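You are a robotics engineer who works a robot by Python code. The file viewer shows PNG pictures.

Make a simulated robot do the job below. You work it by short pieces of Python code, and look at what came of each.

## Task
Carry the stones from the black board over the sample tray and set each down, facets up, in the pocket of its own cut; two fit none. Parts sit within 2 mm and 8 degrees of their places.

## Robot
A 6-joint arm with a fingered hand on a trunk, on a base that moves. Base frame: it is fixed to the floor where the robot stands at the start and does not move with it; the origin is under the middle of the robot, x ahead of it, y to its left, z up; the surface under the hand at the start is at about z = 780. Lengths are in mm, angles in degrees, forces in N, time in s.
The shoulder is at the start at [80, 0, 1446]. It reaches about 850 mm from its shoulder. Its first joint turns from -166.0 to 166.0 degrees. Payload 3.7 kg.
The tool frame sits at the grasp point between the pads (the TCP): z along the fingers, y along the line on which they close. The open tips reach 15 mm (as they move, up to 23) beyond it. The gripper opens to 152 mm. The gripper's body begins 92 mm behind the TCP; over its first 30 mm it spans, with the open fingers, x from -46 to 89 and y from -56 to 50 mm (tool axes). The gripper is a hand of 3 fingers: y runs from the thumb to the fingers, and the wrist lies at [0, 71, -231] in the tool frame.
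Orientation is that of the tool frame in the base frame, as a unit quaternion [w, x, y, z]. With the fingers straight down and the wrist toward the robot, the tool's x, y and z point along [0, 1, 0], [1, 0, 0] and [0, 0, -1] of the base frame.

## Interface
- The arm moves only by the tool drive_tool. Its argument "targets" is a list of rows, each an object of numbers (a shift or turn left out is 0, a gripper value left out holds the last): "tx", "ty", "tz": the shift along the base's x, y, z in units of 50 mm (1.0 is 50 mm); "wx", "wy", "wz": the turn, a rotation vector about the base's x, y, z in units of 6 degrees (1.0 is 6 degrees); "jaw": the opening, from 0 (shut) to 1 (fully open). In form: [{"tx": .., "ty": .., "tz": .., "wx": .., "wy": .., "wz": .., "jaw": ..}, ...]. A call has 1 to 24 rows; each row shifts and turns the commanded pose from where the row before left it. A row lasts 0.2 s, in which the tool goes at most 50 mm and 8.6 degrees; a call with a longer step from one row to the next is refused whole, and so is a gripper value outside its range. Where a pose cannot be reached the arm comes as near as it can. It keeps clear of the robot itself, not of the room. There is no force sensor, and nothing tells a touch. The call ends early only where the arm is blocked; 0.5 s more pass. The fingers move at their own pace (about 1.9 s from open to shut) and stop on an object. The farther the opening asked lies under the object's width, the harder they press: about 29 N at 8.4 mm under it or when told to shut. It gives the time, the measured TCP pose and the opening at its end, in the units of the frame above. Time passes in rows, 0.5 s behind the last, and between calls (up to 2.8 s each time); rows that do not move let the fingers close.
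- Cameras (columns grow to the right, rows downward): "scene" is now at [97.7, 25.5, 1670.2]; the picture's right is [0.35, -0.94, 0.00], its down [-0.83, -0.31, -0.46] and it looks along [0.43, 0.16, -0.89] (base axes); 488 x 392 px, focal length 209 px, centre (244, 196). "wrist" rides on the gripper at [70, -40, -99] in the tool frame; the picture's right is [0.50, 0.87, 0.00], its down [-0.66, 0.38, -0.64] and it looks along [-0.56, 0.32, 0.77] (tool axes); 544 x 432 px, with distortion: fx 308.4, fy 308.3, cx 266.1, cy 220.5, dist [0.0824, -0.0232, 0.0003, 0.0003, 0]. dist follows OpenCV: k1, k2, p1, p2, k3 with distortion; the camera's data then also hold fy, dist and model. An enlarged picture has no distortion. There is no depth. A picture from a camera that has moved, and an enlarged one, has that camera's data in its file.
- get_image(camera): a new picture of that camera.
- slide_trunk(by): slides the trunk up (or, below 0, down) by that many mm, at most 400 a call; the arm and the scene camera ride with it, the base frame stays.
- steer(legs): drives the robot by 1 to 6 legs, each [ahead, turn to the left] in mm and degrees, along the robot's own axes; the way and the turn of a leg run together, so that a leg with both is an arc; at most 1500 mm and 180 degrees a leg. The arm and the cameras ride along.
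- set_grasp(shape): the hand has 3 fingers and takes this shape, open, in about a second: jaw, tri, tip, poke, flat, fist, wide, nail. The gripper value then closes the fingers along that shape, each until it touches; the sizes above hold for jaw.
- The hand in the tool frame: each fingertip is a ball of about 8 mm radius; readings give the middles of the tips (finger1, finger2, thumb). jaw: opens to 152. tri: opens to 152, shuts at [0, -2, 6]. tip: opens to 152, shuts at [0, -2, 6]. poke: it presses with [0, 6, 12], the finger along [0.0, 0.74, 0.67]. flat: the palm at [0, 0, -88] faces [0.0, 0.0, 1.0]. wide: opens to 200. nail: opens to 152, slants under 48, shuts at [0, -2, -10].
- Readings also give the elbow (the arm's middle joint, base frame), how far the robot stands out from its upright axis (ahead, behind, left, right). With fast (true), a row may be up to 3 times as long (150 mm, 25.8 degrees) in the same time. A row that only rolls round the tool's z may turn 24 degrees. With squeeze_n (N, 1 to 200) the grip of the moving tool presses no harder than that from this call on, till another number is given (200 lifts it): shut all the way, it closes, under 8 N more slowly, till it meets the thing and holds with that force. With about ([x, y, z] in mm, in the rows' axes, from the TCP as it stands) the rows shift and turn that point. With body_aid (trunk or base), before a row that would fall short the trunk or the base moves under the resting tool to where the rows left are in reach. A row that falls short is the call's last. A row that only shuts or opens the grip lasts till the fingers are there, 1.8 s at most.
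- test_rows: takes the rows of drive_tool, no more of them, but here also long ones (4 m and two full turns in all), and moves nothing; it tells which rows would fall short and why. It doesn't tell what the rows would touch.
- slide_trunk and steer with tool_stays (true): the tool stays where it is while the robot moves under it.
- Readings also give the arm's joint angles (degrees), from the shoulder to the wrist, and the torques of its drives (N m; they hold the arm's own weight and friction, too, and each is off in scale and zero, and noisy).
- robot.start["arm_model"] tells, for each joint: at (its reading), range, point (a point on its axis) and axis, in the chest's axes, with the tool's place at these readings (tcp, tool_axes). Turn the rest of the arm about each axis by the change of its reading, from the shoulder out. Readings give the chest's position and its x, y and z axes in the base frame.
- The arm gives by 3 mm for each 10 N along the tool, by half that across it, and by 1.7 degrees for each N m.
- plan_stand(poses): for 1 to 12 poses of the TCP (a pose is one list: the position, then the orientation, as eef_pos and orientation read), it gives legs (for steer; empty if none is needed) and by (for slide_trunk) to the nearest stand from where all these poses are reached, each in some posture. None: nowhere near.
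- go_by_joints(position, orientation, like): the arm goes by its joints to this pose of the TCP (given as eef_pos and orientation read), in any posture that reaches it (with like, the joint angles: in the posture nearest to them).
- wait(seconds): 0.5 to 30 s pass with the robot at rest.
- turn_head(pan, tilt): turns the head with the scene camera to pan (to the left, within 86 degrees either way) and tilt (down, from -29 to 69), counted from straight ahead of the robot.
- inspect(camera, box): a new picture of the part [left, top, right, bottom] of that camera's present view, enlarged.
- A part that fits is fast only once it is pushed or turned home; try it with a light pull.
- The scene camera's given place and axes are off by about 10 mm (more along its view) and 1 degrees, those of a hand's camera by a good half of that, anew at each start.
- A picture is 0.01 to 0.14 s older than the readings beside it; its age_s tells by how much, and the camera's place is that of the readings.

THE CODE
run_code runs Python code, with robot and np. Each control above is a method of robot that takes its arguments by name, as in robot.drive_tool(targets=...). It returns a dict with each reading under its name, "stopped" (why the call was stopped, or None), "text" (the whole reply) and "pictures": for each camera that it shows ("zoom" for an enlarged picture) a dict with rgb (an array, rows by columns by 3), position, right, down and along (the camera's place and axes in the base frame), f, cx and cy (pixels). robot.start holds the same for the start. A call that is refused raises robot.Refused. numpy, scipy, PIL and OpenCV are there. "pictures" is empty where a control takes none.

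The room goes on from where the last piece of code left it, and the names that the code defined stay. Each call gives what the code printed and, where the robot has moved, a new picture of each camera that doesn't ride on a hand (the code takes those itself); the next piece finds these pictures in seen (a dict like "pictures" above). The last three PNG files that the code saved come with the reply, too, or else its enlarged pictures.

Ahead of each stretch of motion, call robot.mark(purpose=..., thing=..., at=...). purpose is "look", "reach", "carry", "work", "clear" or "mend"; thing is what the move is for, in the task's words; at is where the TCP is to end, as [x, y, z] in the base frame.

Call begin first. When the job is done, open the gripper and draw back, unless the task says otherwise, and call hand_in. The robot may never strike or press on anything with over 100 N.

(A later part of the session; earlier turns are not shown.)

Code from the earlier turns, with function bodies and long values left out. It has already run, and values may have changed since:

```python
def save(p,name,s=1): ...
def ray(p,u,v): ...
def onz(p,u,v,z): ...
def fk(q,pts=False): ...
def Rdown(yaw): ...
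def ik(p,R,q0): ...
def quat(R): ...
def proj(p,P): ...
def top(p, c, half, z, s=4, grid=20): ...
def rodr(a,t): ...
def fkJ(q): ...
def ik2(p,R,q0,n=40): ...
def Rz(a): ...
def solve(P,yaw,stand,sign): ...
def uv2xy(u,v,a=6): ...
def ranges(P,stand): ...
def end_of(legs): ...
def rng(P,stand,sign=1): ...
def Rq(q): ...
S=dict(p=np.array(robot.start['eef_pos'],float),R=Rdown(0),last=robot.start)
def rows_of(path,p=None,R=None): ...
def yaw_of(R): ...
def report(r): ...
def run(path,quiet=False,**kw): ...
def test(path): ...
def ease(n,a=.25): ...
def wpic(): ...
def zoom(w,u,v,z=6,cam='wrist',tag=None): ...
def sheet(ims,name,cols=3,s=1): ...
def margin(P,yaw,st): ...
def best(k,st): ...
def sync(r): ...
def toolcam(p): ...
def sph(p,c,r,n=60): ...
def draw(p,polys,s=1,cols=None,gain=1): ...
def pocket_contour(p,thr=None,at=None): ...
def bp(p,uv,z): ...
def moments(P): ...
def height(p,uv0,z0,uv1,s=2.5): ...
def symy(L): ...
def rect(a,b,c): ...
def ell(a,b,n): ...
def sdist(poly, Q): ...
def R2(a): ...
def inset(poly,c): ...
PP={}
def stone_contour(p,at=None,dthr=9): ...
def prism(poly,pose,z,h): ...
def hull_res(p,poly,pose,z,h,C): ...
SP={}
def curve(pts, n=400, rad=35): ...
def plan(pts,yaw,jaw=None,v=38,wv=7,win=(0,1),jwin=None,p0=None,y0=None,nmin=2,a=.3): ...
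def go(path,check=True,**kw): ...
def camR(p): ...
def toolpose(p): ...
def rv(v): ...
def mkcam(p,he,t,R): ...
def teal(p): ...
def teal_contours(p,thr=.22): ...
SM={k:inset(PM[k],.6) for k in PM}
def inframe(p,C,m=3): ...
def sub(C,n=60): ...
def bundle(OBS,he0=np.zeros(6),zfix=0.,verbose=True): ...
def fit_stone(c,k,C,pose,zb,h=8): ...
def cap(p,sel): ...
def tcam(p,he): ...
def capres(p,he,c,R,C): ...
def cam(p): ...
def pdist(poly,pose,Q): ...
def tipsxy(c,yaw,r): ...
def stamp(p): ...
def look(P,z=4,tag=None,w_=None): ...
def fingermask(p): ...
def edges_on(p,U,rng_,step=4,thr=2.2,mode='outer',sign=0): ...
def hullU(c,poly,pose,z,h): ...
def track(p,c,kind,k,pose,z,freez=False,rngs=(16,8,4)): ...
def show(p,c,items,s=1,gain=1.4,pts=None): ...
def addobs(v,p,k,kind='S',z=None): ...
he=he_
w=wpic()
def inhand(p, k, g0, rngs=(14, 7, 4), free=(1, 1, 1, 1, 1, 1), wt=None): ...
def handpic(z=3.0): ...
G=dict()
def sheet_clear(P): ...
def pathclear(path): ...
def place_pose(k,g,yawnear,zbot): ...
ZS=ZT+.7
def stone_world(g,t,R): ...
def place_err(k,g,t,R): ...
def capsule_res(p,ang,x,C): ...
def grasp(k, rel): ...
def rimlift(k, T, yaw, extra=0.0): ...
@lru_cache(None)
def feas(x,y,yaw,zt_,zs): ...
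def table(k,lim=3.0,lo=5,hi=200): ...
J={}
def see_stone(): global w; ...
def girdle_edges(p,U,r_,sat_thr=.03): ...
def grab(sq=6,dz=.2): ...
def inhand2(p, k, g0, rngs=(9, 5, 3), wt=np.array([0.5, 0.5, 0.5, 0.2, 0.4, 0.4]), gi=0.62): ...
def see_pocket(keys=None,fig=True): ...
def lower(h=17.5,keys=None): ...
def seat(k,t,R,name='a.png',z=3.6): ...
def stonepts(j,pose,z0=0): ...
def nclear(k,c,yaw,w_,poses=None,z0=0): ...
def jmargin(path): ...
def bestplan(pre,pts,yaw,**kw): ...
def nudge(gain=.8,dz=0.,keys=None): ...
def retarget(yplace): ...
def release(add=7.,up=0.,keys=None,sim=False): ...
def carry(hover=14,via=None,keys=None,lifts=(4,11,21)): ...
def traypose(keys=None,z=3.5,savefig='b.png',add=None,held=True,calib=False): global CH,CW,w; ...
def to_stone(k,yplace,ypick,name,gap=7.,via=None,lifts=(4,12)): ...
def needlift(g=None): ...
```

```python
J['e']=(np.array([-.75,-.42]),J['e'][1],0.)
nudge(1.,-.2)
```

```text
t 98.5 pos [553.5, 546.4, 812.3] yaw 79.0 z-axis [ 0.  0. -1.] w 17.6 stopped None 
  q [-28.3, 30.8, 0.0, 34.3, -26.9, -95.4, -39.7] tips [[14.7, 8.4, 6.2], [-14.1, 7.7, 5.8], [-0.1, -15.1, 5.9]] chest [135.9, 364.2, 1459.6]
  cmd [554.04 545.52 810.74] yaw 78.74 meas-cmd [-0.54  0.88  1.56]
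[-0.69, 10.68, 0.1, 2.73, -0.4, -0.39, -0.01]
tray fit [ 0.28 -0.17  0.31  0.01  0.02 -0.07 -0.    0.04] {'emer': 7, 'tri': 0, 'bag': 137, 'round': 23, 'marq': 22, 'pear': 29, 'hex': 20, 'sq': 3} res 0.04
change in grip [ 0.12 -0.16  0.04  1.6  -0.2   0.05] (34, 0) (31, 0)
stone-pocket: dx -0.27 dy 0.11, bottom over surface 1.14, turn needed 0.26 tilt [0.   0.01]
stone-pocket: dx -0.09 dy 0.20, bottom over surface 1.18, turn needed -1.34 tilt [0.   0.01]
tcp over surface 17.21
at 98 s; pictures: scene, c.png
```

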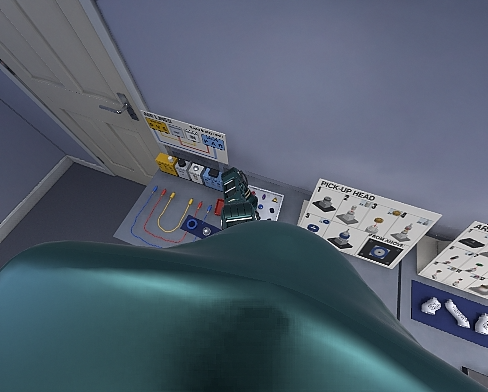

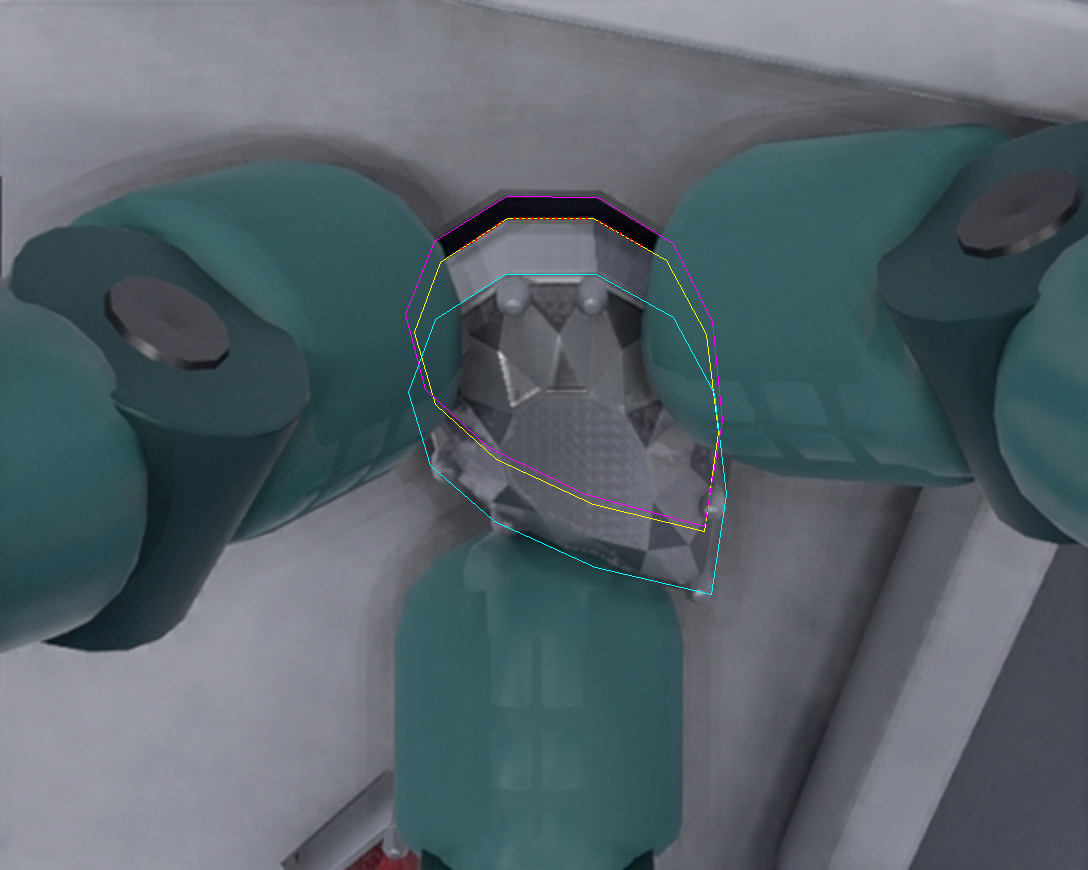

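```python
def seat(k,t,R,name='a.png',z=3.6):
    u,v=proj(mkcam(w,he,t,R),np.r_[PP[k][:2],ZS+1]);p=zoom(w,u,v,z,tag='seat'+k);c=mkcam(p,he,t,R)
    b,tp=prism(SM[k],PP[k],ZS-3.7,8)
    sheet([draw(p,[proj(c,tp)],1.5,[(0,255,255)],1.3),draw(p,[],1.5,gain=1.3)],name,2)
release(7,3.0,sim=True)
```

```text
t 100.1 pos [552.4, 548.1, 813.4] yaw 79.0 z-axis [ 0.  0. -1.] w 24.6 stopped None 
  q [-28.3, 30.3, 0.0, 35.8, -26.9, -96.3, -40.1] tips [[18.2, 9.7, 6.9], [-16.8, 10.1, 5.8], [0.0, -19.6, 5.9]] chest [136.0, 364.3, 1459.6]
  cmd [554.04 545.52 813.74] yaw 78.74 meas-cmd [-1.64  2.58 -0.34]
[-0.75, 11.24, 0.11, 2.88, -0.45, -0.5, 0.01]
tray fit [ 0.84 -0.3   0.38 -0.02  0.04 -0.03  0.01  0.01] {'emer': 0, 'tri': 0, 'bag': 109, 'round': 22, 'marq': 29, 'pear': 45, 'hex': 20, 'sq': 3} res 0.04
tcp over surface 19.42
at 100 s; pictures: scene, a.png
```

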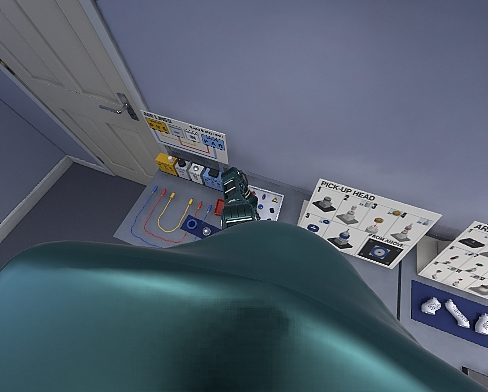

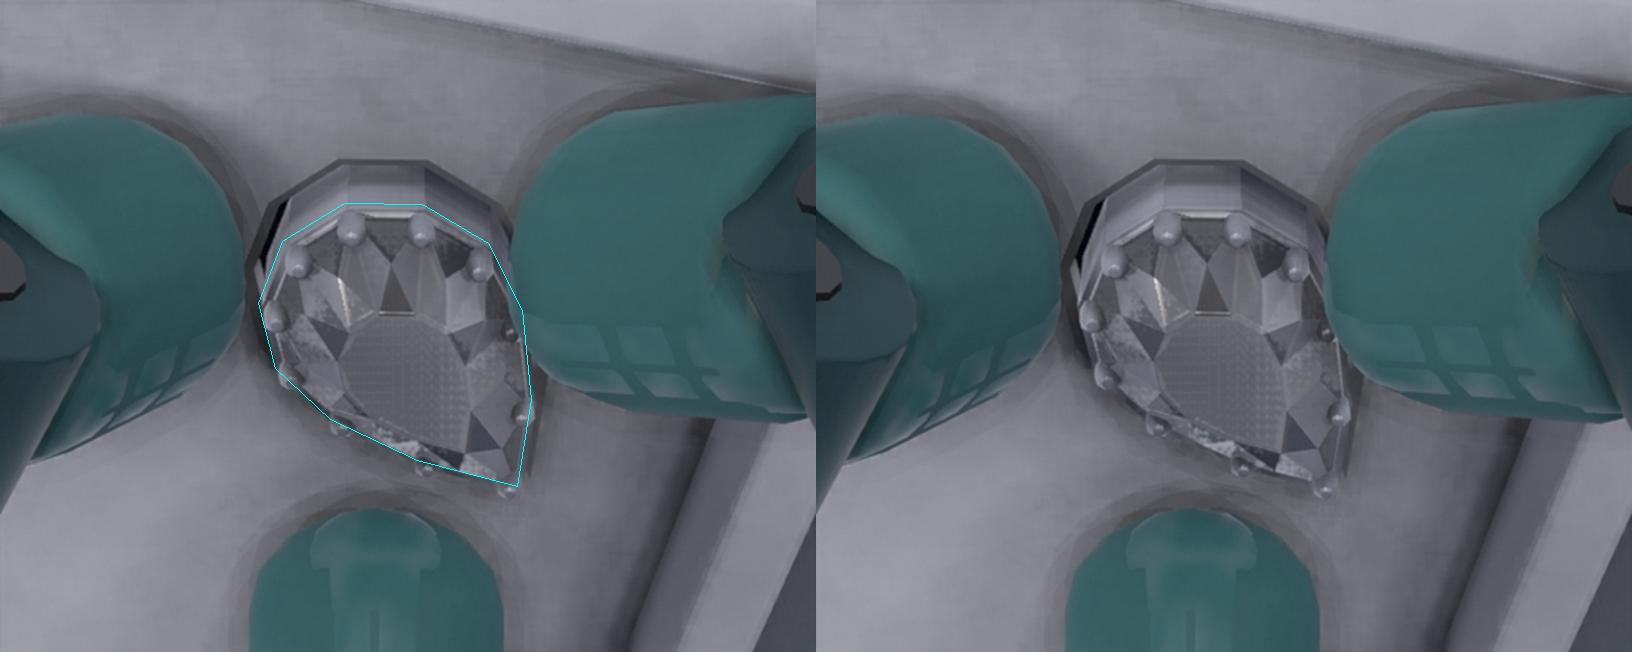

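```python
OFF=np.array([-1.,1.,0])
table('oval',3,35,70)
to_stone('oval',51,45,'oval stone',gap=8,via=[np.r_[S['p'][:2],846],(505,330,844),(488,118,842)])
```

```text
== oval stone [483.3  97.7 -27.6] pocket [568.2 437.  -22.1]
 38 L0.0/3.9 mu0.05 sk[22  4 19] r20.4 c[3.3 0.6] 1470 1470 [(32, 1340)]
 43 L0.0/1.4 mu0.15 sk[16 11 17] r20.3 c[2.9 1.2] 1445 1470 [(37, 1340)]
 48 L0.0/0.0 mu0.05 sk[15  6 12] r20.3 c[2.7 1.7] 1445 1470 [(42, 1340)]
 53 L0.0/0.5 mu0.10 sk[20  8  7] r20.3 c[2.4 2. ] 1445 1470 [(47, 1340)]
 58 L0.0/2.5 mu0.10 sk[25 19  2] r20.4 c[1.6 2.3] 1445 1470 [(52, 1340)]
 63 L0.0/4.0 mu0.05 sk[18 18  3] r20.4 c[0.6 2.5] 1445 1470 [(57, 1340)]
 68 L1.6/5.6 mu0.00 sk[13 13  0] r20.4 c[0.  2.5] 1445 1470 [(62, 1340)]
pick yaw 45.5 centre [486.4  98.2] opening 33.6 neighbours {}
rows 17 joint margin 7 (0.3, 0.92) sheet 41 wall 118
t 104.1 pos [486.4, 97.2, 825.6] yaw 45.4 z-axis [-0.001  0.003 -1.   ] w 33.3 stopped None 
  q [41.3, 19.5, 0.0, 57.3, -39.3, -85.9, -74.5] tips [[22.0, 13.3, 5.8], [-21.9, 12.9, 6.5], [-0.3, -24.6, 6.7]] chest [135.9, 364.1, 1459.7]
  cmd [487.44  97.25 824.  ] yaw 45.51 meas-cmd [-1.04 -0.05  1.6 ]
stone [482.26  98.32 -27.35 785.64] moved [-1.1  0.6  0.2] 106 0.11 step [ -0.72   1.   -23.71] turn 0.32
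at 104 s; pictures: scene, a.png, b.png
```

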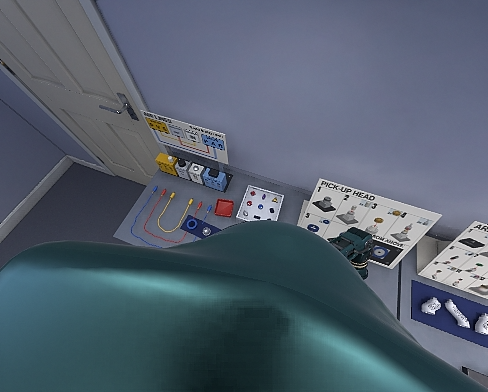

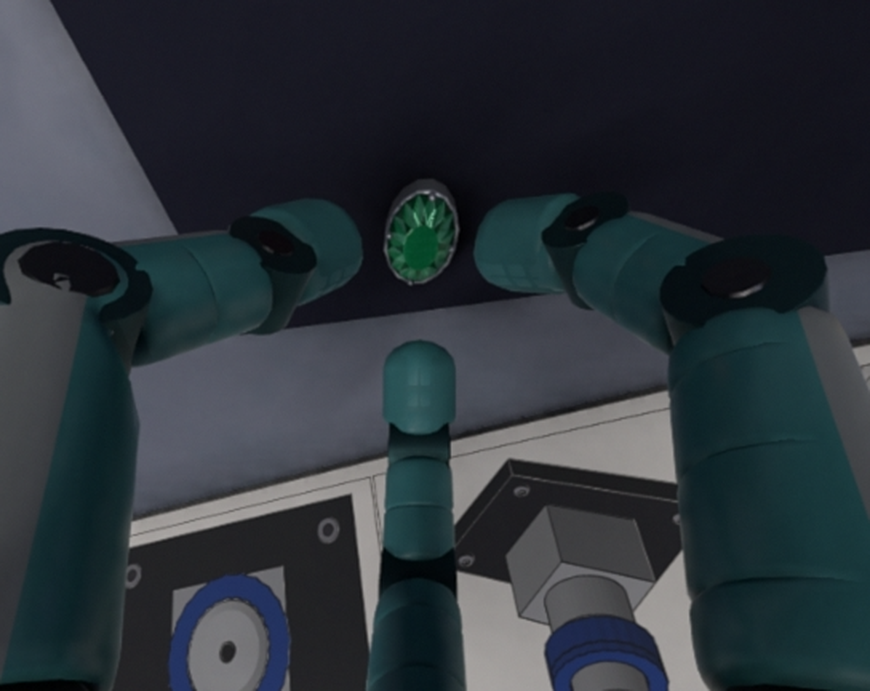

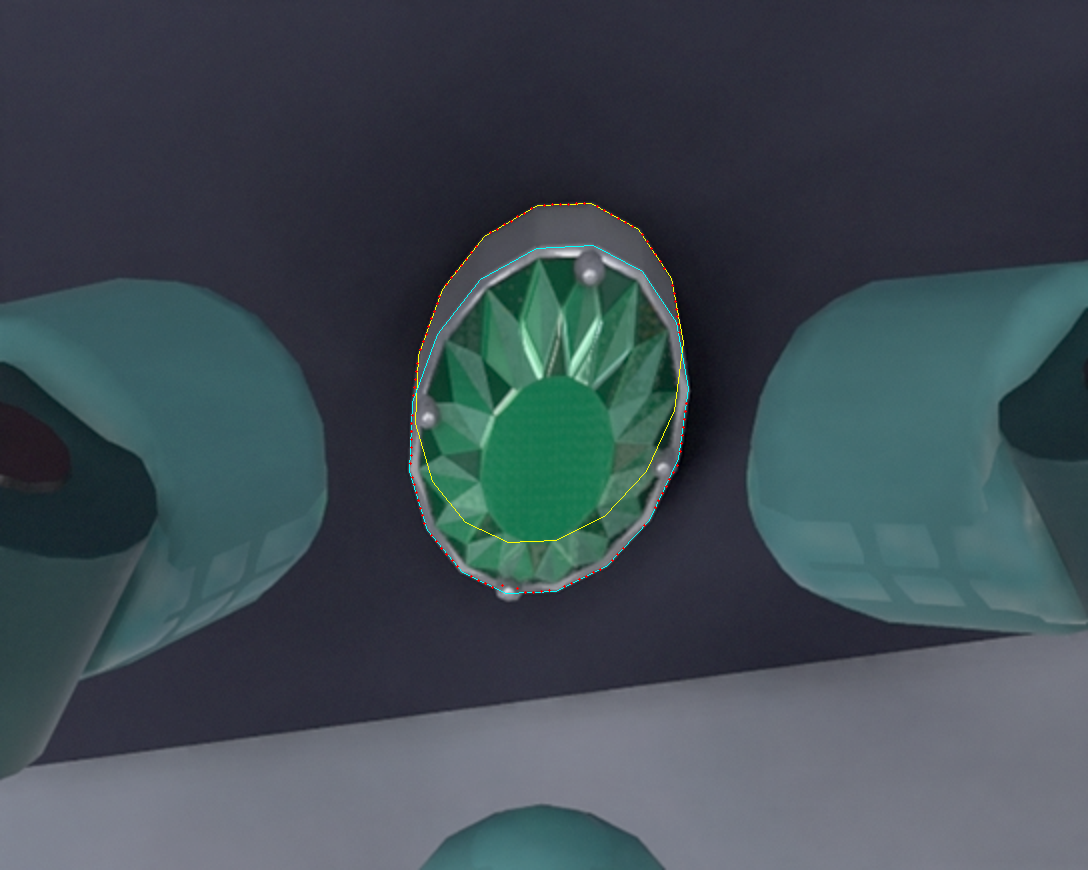

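```python
J['d'][:2]*=.8
grab(dz=-.2);needlift()
```

```text
t 106.7 pos [486.1, 100.3, 800.6] yaw 45.4 z-axis [-0.001  0.003 -1.   ] w 18.9 stopped None 
  q [41.1, 21.8, 0.0, 47.8, -39.9, -80.5, -69.8] tips [[16.9, 9.8, 6.4], [-14.7, 8.8, 6.2], [0.2, -18.1, 6.4]] chest [135.7, 364.3, 1459.7]
  cmd [486.87  98.05 800.09] yaw 45.83 meas-cmd [-0.77  2.25  0.51]
[-0.8, 9.9, 0.11, 2.87, -0.49, -0.26, -0.02]
planned [ -2.54   1.84 -16.2  -73.1    0.     0.  ] 
held    [-2.630e+00  2.990e+00 -1.593e+01 -7.157e+01 -2.800e-01 -7.000e-02] 79 0.08
yaw 49.5 lift needed holding 0.0, opened 0.0
at 107 s; pictures: scene, a.png
```

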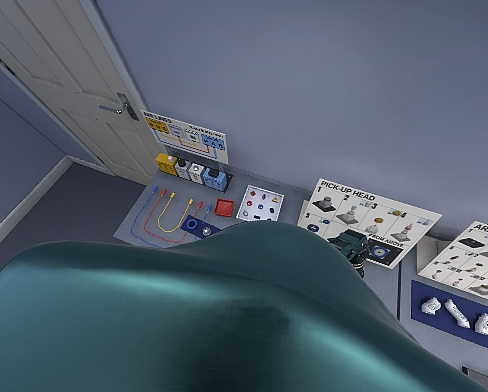

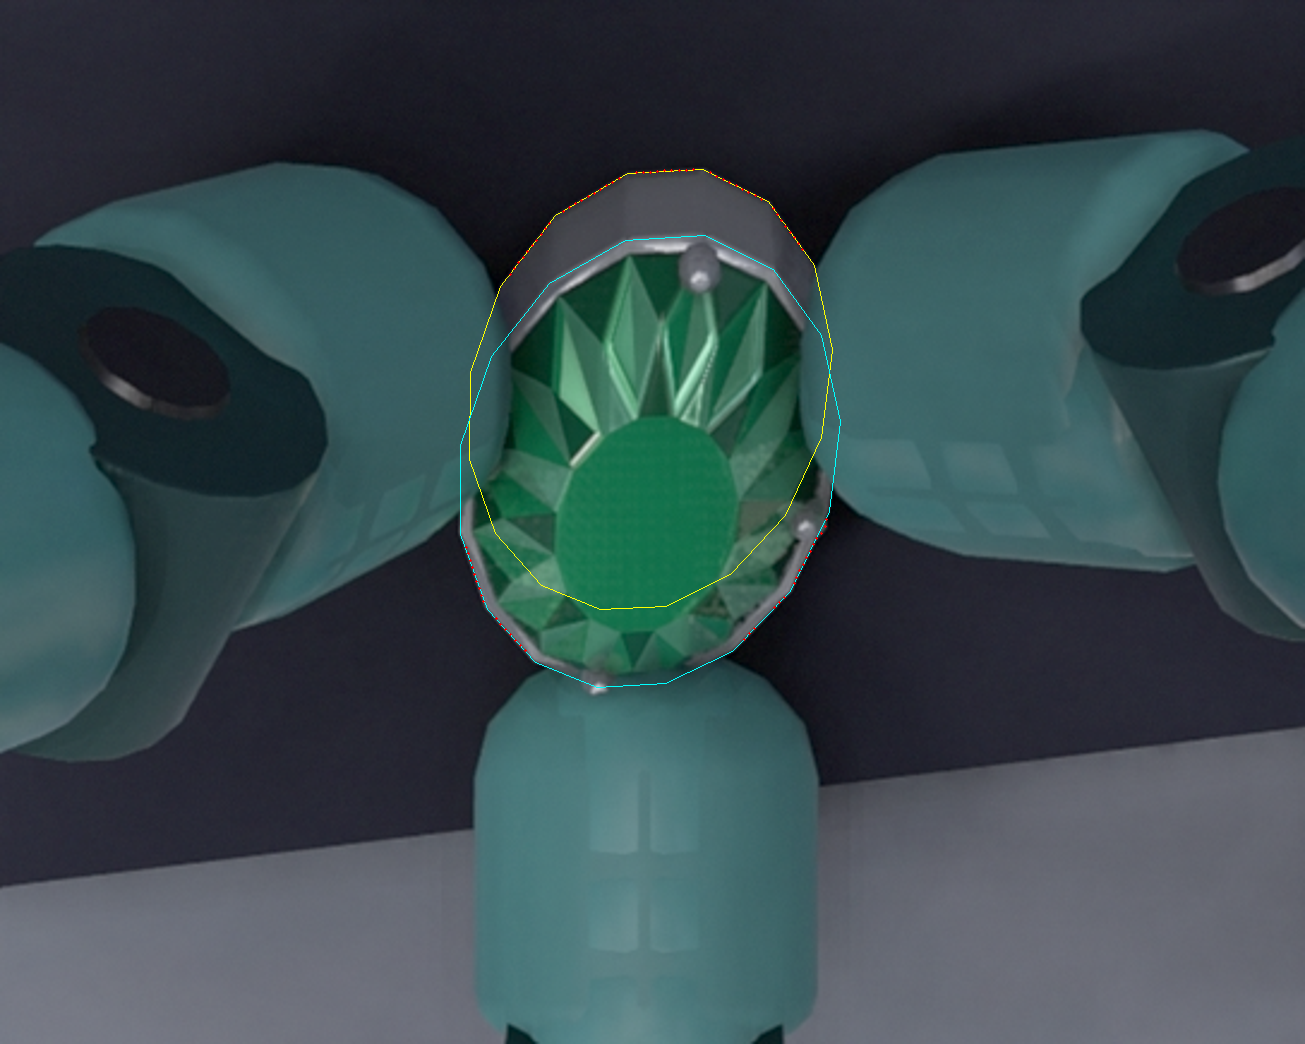

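```python
def bestplan(pre,pts,yaw,**kw):
    c=[]
    for win in[(.08,.88),(.05,.7),(.05,.55),(.3,.92),(.45,.95),(.2,.7)]:
      for bump in(0,10,20,30):
        path=plan(pts,yaw,win=win,**kw);n=len(path);f=ease(n,.3)
        path=pre+[(P,Rdown(yaw_of(R)+bump*np.sin(np.pi*np.clip((f[i]-.05)/.9,0,1))**2),j) for i,(P,R,j) in enumerate(path)]
        if max(np.linalg.norm([r['wx'],r['wy'],r['wz']])*6 for r in rows_of(path))>8.3: continue
        m=jmargin(path);c.append((min(m,4)-.1*len(path)-.04*bump,m,win,bump,path))
        if m>4: break
    _,m,win,bump,path=max(c,key=lambda t:t[0]);print('rows',len(path),'joint margin %.0f'%m,win,'bump',bump,pathclear(path));return path
carry(via=[np.r_[S['p'][:2]+[2,10],842],(505,320,842)])
```

```text
rows 16 joint margin 2 (0.05, 0.55) bump 20 sheet 38 wall 80
yaw 49.5
t 110.4 pos [574.6, 437.7, 824.9] yaw 49.1 z-axis [ 0.004  0.    -1.   ] w 20.3 stopped None 
  q [-10.0, 26.0, 0.0, 46.7, -21.4, -106.5, -32.7] tips [[16.4, 9.0, 6.2], [-14.7, 8.8, 6.2], [-0.5, -16.4, 5.8]] chest [136.0, 364.1, 1459.7]
  cmd [573.19 436.05 824.95] yaw 49.47 meas-cmd [ 1.41  1.65 -0.05]
tray fit [ 0.65  0.15  0.34 -0.01  0.08 -0.03 -0.   -0.07] {'oval': 67, 'emer': 62, 'tri': 10, 'bag': 176, 'round': 9, 'marq': 17, 'pear': 75, 'hex': 41, 'sq': 20} res 0.1
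change in grip [-0.05  0.22  0.3   0.58 -0.85 -1.43] (45, 52) (45, 42)
stone-pocket: dx 2.84 dy 0.99, bottom over surface 14.91, turn needed 0.41 tilt [0.19 0.01]
stone-pocket: dx 2.64 dy 1.10, bottom over surface 15.21, turn needed -0.17 tilt [0.19 0.01]
tcp over surface 30.85
at 110 s; pictures: scene, b.png, a.png, c.png
```

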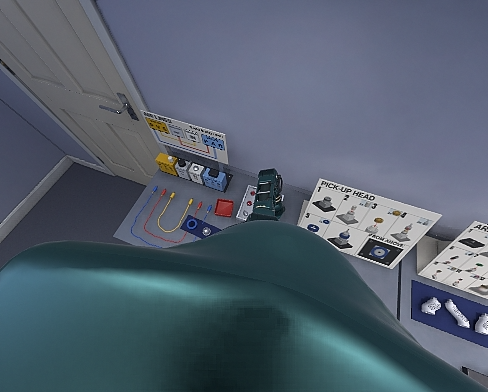

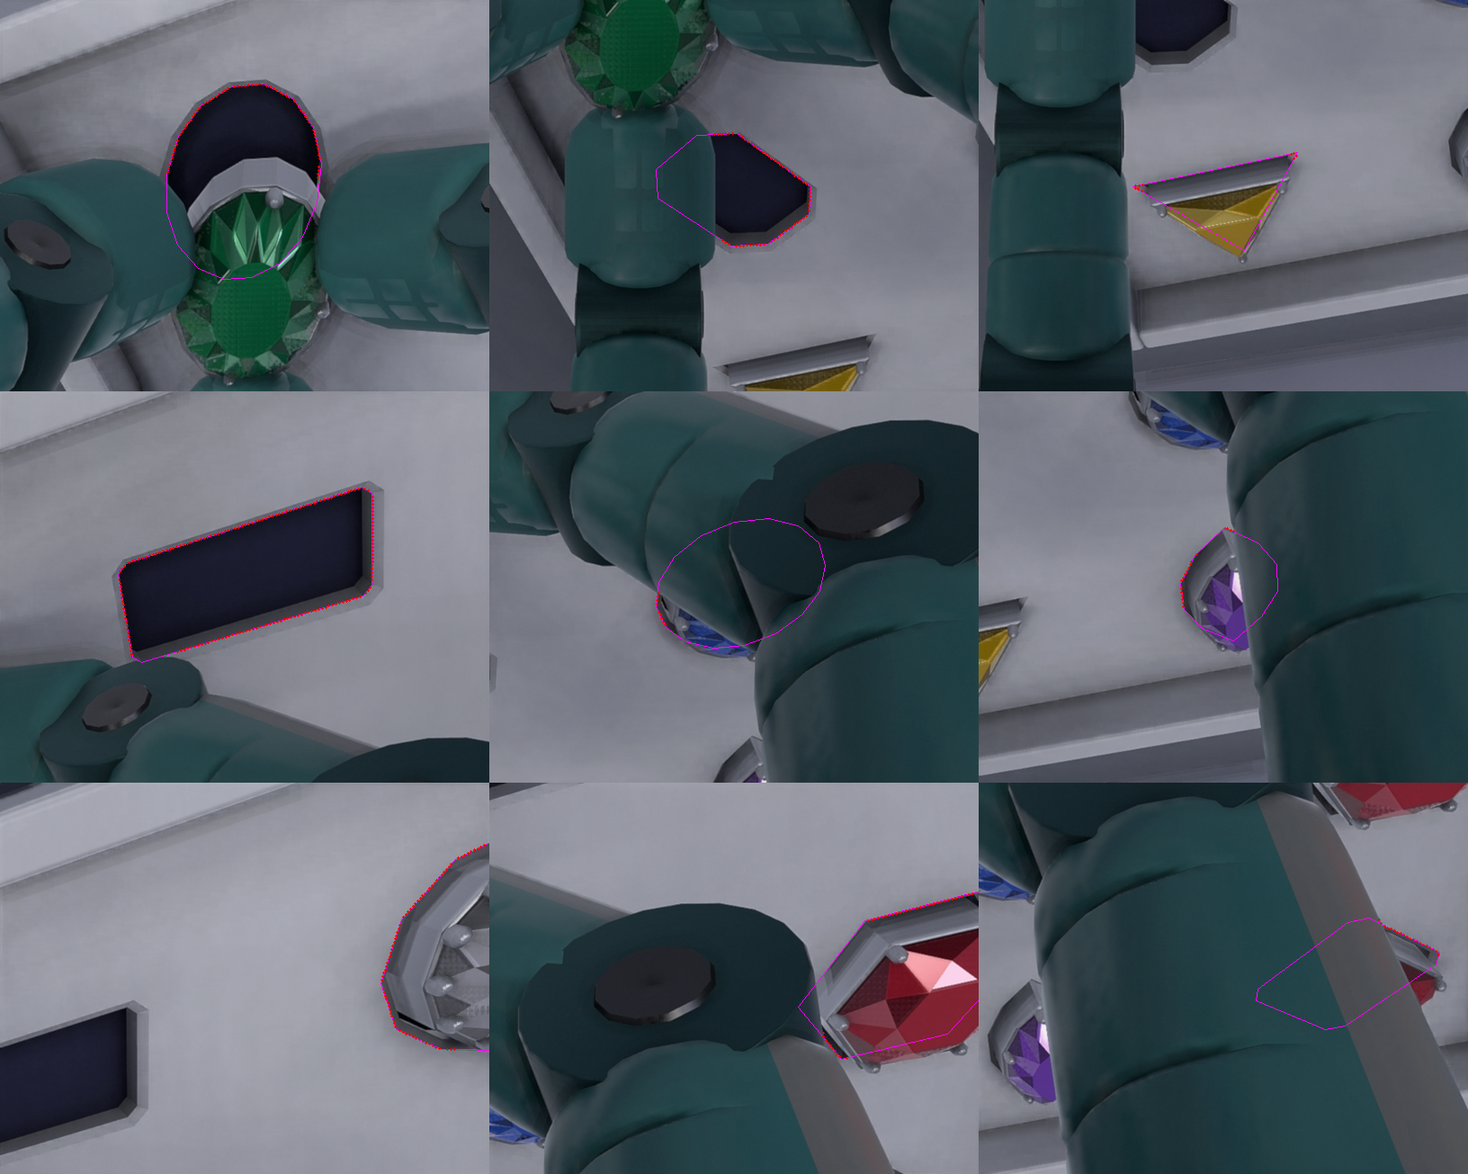

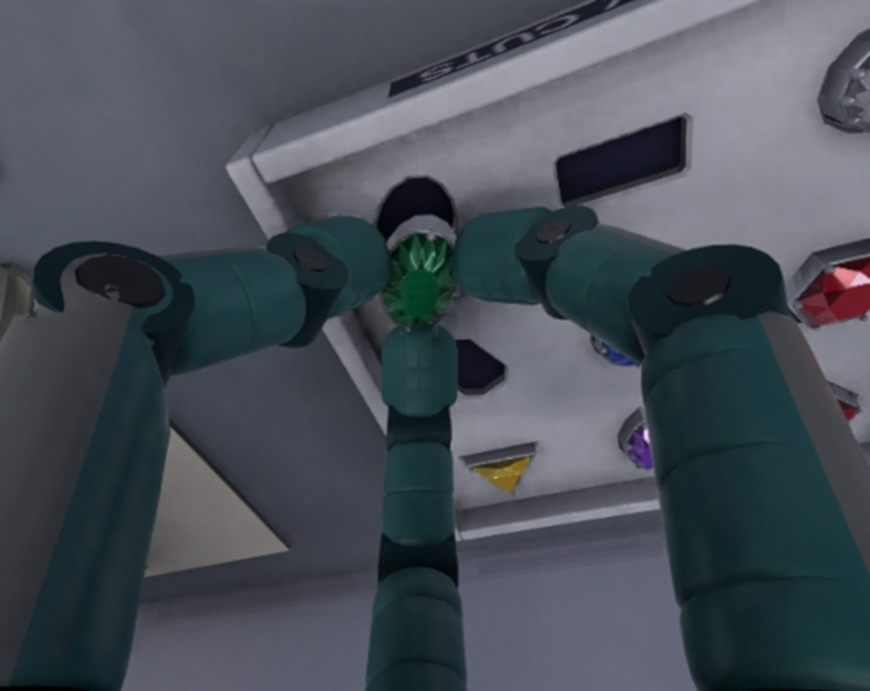

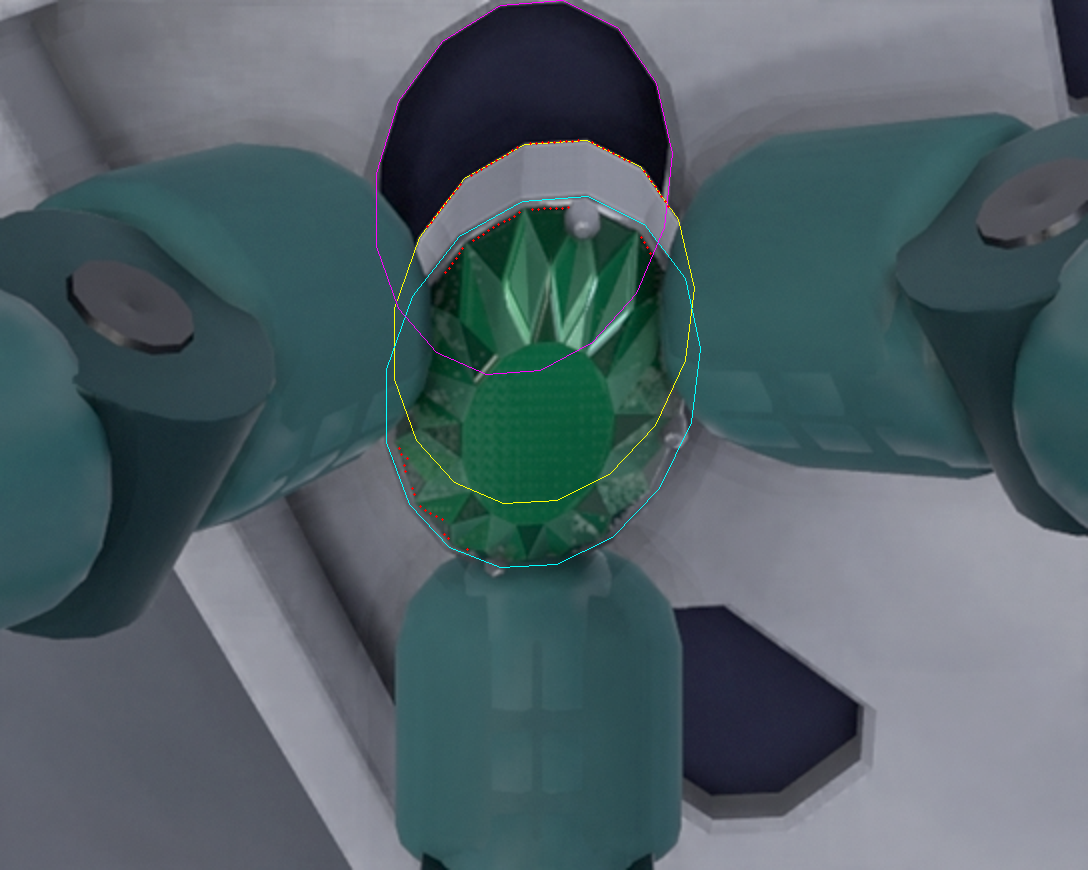

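```python
J['e']=(np.array([-2.6,-.7]),J['e'][1],.15)
lower(17.5)
```

```text
t 111.7 pos [570.4, 437.0, 813.9] yaw 49.6 z-axis [ 0.003  0.003 -1.   ] w 19.8 stopped None 
  q [-10.1, 26.9, 0.0, 41.9, -21.2, -102.7, -31.7] tips [[16.4, 9.0, 6.2], [-14.7, 8.8, 6.2], [-0.5, -16.4, 5.8]] chest [135.4, 365.7, 1460.3]
  cmd [570.59 435.35 811.59] yaw 49.62 meas-cmd [-0.19  1.65  2.31]
[-0.75, 10.31, 0.09, 3.28, -0.41, -0.62, -0.04]
tray fit [ 1.84  0.58 -0.45 -0.03  0.02  0.03 -0.03  0.03] {'oval': 45, 'emer': 65, 'tri': 11, 'bag': 153, 'round': 18, 'marq': 15, 'hex': 19, 'sq': 18} res 0.08
change in grip [ 0.09 -0.16 -0.68  0.63 -1.21 -1.37] (45, 52) (45, 35)
stone-pocket: dx -0.03 dy 0.28, bottom over surface 2.04, turn needed -0.12 tilt [0.22 0.09]
stone-pocket: dx 0.15 dy 0.24, bottom over surface 1.36, turn needed -0.75 tilt [0.22 0.09]
tcp over surface 17.98
at 112 s; pictures: scene, c.png
```

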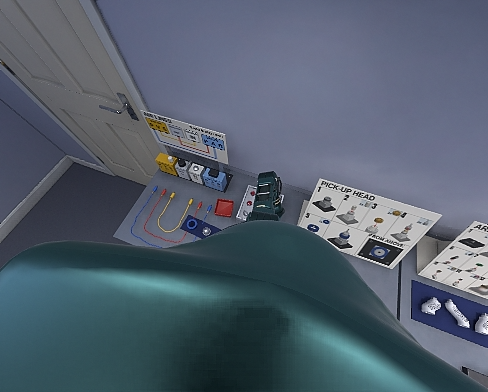

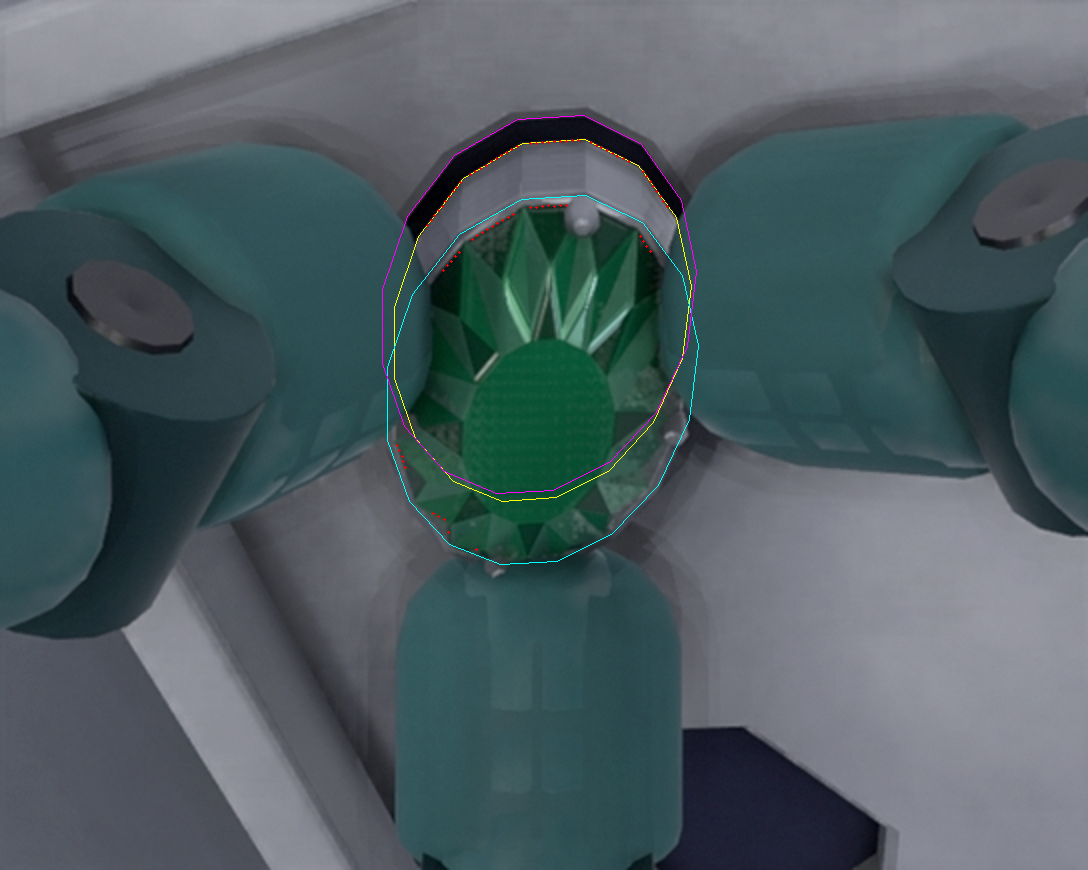

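```python
release(7,1.5)
```

```text
t 113.0 pos [570.1, 436.9, 813.9] yaw 49.6 z-axis [ 0.003  0.003 -1.   ] w 26.2 stopped None 
  q [-10.1, 26.8, 0.0, 42.0, -21.3, -102.8, -31.7] tips [[19.2, 12.0, 6.2], [-19.0, 11.1, 6.0], [-1.0, -22.0, 6.3]] chest [135.3, 365.7, 1460.3]
  cmd [570.59 435.35 813.09] yaw 49.62 meas-cmd [-0.49  1.55  0.81]
[-0.77, 10.82, 0.06, 2.9, -0.38, -0.53, 0.0]
tray fit [ 1.83  0.56 -0.51 -0.04  0.01  0.01 -0.   -0.  ] {'oval': 54, 'emer': 65, 'tri': 12, 'bag': 140, 'round': 19, 'marq': 19, 'hex': 0, 'sq': 6} res 0.05
tcp over surface 17.92
at 113 s; pictures: scene, a.png
```

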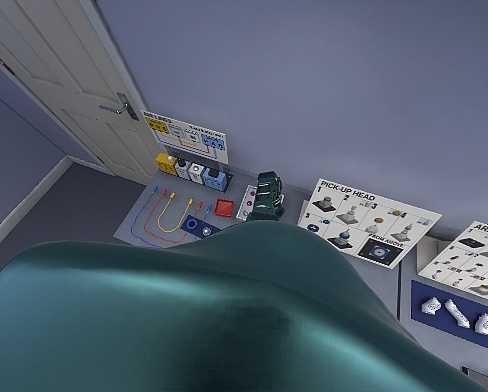

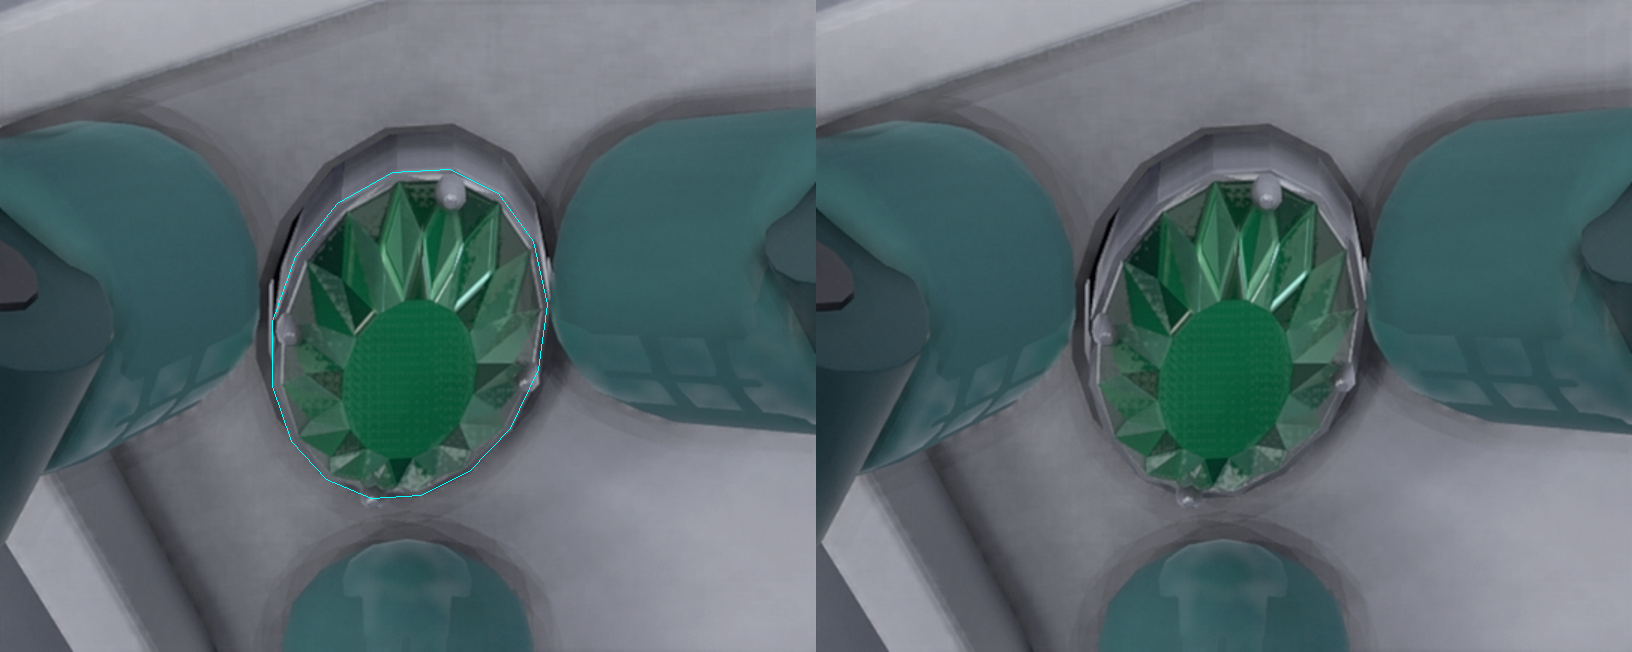

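```python
st=(135.4,365.5,6.1,1460)
for yp in(38,40,42,68,70,72,98):
    dy=yp-PP['bag'][2];gq=grasp('bag',dy);Tw=gq['T']@R2(PP['bag'][2]).T+PP['bag'][:2];cw=R2(PP['bag'][2])@gq['c']+PP['bag'][:2];c0=R2(SP['bag'][2])@gq['c']+SP['bag'][:2];y0=SP['bag'][2]+dy
    o=[]
    for P,y,zs in((c0,y0,(801,824,840)),(cw,yp,(812,826,840))):
        for z in zs:
            q,e=solve([*P,z],y,st,1);o.append('%.0f/%.0f%s'%(q[3],q[5],'X' if e>1 else ''))
    print(yp,'pick %.0f'%y0,'L %.1f/%.1f'%(rimlift('bag',Tw,yp,.3),rimlift('bag',Tw,yp,3)),gq['mu'].round(2),gq['skew'].round(),gq['T'].round(1).tolist(),o)
```

```text
38 pick -19 L 0.0/2.8 0.2 [ 0. 30. 30.] [[23.3, -0.5], [-1.3, -14.8], [-2.0, 14.8]] ['60/-108', '68/-114', '73/-115X', '27/-101', '38/-107', '46/-113']
40 pick -17 L 0.0/2.7 0.25 [ 2. 28. 32.] [[23.3, 0.3], [-0.8, -14.8], [-2.6, 14.8]] ['61/-108', '69/-113', '73/-115X', '28/-101', '39/-107', '46/-113']
42 pick -15 L 0.0/2.5 0.35 [ 4. 26. 34.] [[23.3, 1.2], [-0.3, -14.8], [-3.1, 14.8]] ['61/-107', '69/-113', '74/-115X', '29/-101', '39/-107', '47/-112']
68 pick 11 L 0.0/0.0 0.1 [33.  0. 45.] [[17.9, 13.9], [1.4, -14.8], [-16.3, 14.5]] ['69/-98', '76/-103', '81/-106', '44/-101', '50/-105', '56/-109']
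70 pick 13 L 0.0/1.2 0.05 [43.  2. 35.] [[16.3, 14.5], [0.9, -14.8], [-17.9, 13.9]] ['70/-97', '77/-102', '81/-105', '45/-100', '51/-104', '57/-108']
72 pick 15 L 0.0/2.0 0.2 [53.  4. 26.] [[14.6, 14.8], [0.3, -14.8], [-19.3, 13.0]] ['70/-96', '77/-100', '81/-103', '46/-100', '52/-104', '57/-107']
98 pick 41 L 2.5/4.8 0.2 [30. 30.  0.] [[3.6, 14.8], [3.7, -14.8], [-23.3, -0.1]] ['76/-81', '83/-86', '87/-88', '56/-91', '61/-94', '66/-97']
at 113 s; pictures: none, as the robot has not moved
```

```python
OFF=np.array([-.5,1.3,.5])
to_stone('bag',69,12,'baguette stone',gap=8,via=[np.r_[S['p'][:2],844],(368,130,838)])
```

```text
pick yaw 11.7 centre [358.7 114.2] opening 32.2 neighbours {}
rows 15 joint margin 1 (0.3, 0.92) bump 0 sheet 42 wall 83
t 116.4 pos [358.1, 114.1, 822.9] yaw 11.9 z-axis [ 0.001  0.004 -1.   ] w 31.2 stopped None 
  q [55.2, 6.1, 0.0, 76.4, -35.0, -102.2, -62.6] tips [[20.8, 12.4, 6.0], [-21.2, 13.1, 7.5], [0.0, -25.1, 5.6]] chest [135.3, 365.5, 1460.4]
  cmd [359.23 112.85 823.5 ] yaw 11.72 meas-cmd [-1.13  1.25 -0.6 ]
stone [359.06 111.72  40.43 785.28] moved [-1.9  1.4 -0.2] 108 0.18 step [ -1.74   2.26 -22.17] turn -0.33
at 116 s; pictures: scene, a.png, b.png
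```

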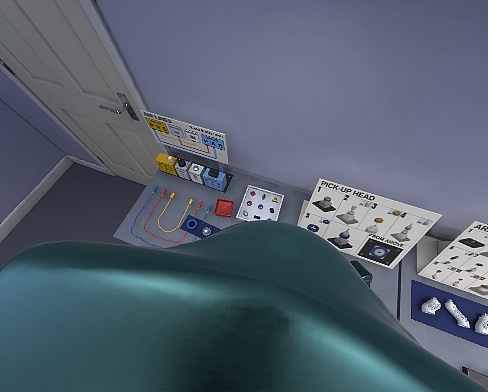

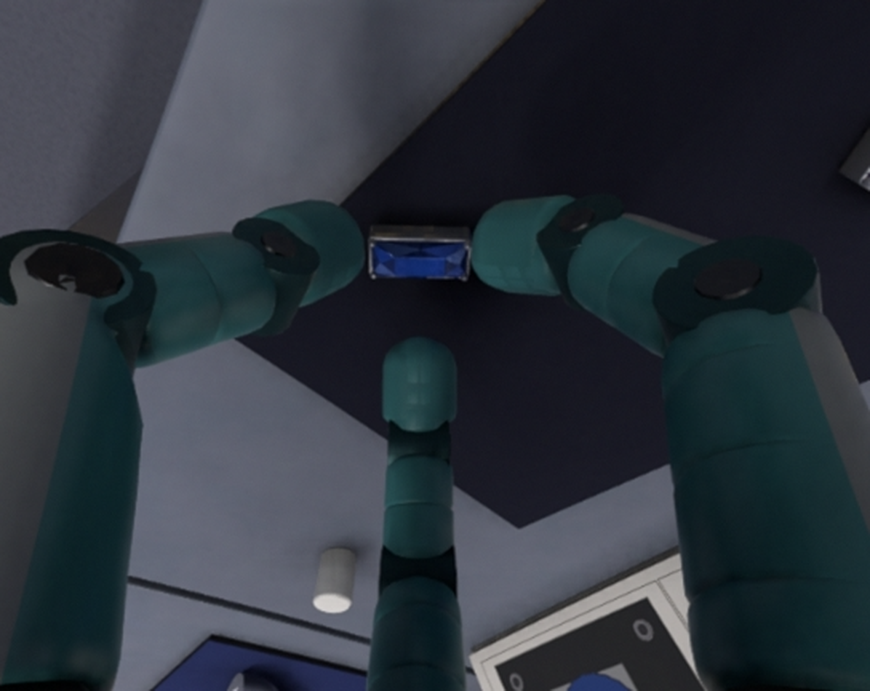

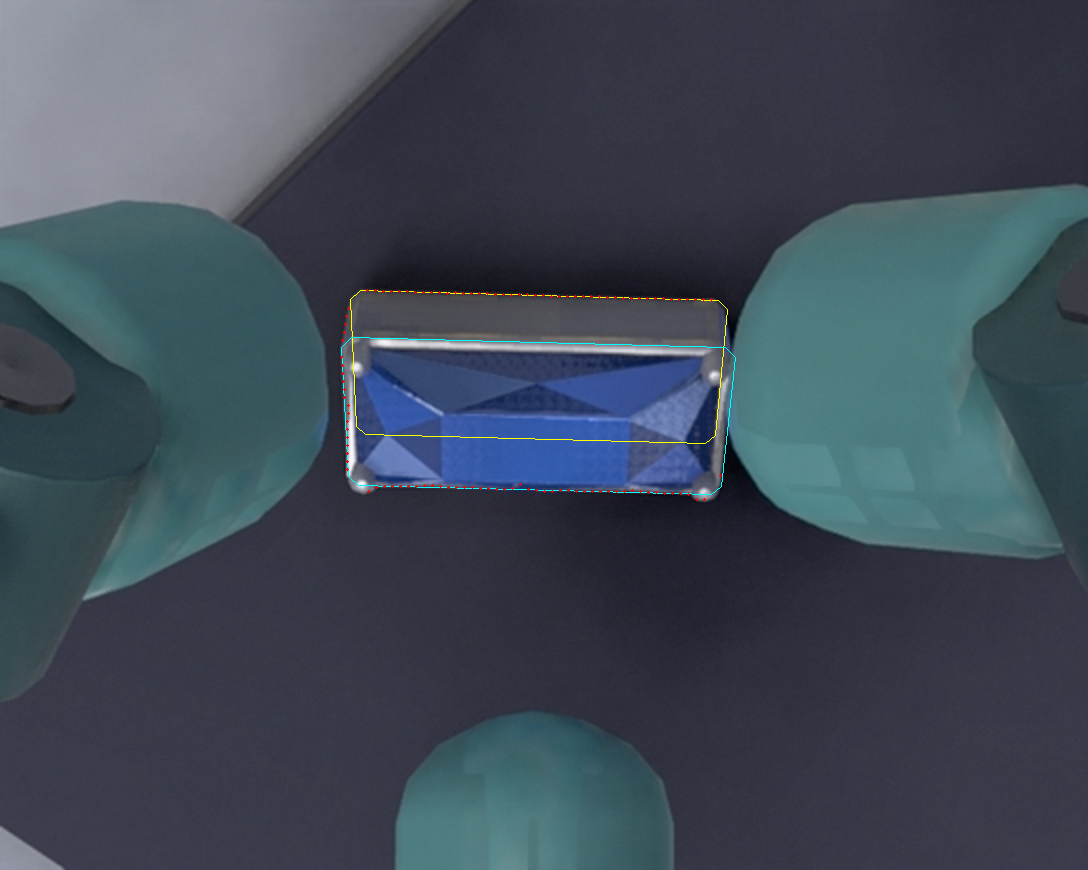

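```python
J['d'][:2]*=.8
grab(dz=-.3);needlift()
```

```text
t 118.9 pos [357.6, 116.6, 802.8] yaw 11.4 z-axis [-0.     0.003 -1.   ] w 17.3 stopped None 
  q [55.2, 7.2, 0.0, 69.9, -34.3, -98.0, -59.0] tips [[12.8, 6.9, 4.5], [-16.6, 9.3, 6.8], [0.2, -16.2, 4.8]] chest [135.2, 365.7, 1460.4]
  cmd [357.83 114.66 801.03] yaw 11.38 meas-cmd [-0.23  1.94  1.77]
[-0.82, 7.11, 0.06, 3.6, -0.52, -0.36, -0.02]
planned [  1.41  -4.18 -16.2   28.88   0.     0.  ] 
held    [-1.250e+00 -2.400e+00 -1.217e+01  3.358e+01  1.000e-02 -8.460e+00] 53 0.12
yaw 64.3 lift needed holding 0.0, opened 0.0
at 119 s; pictures: scene, a.png
```

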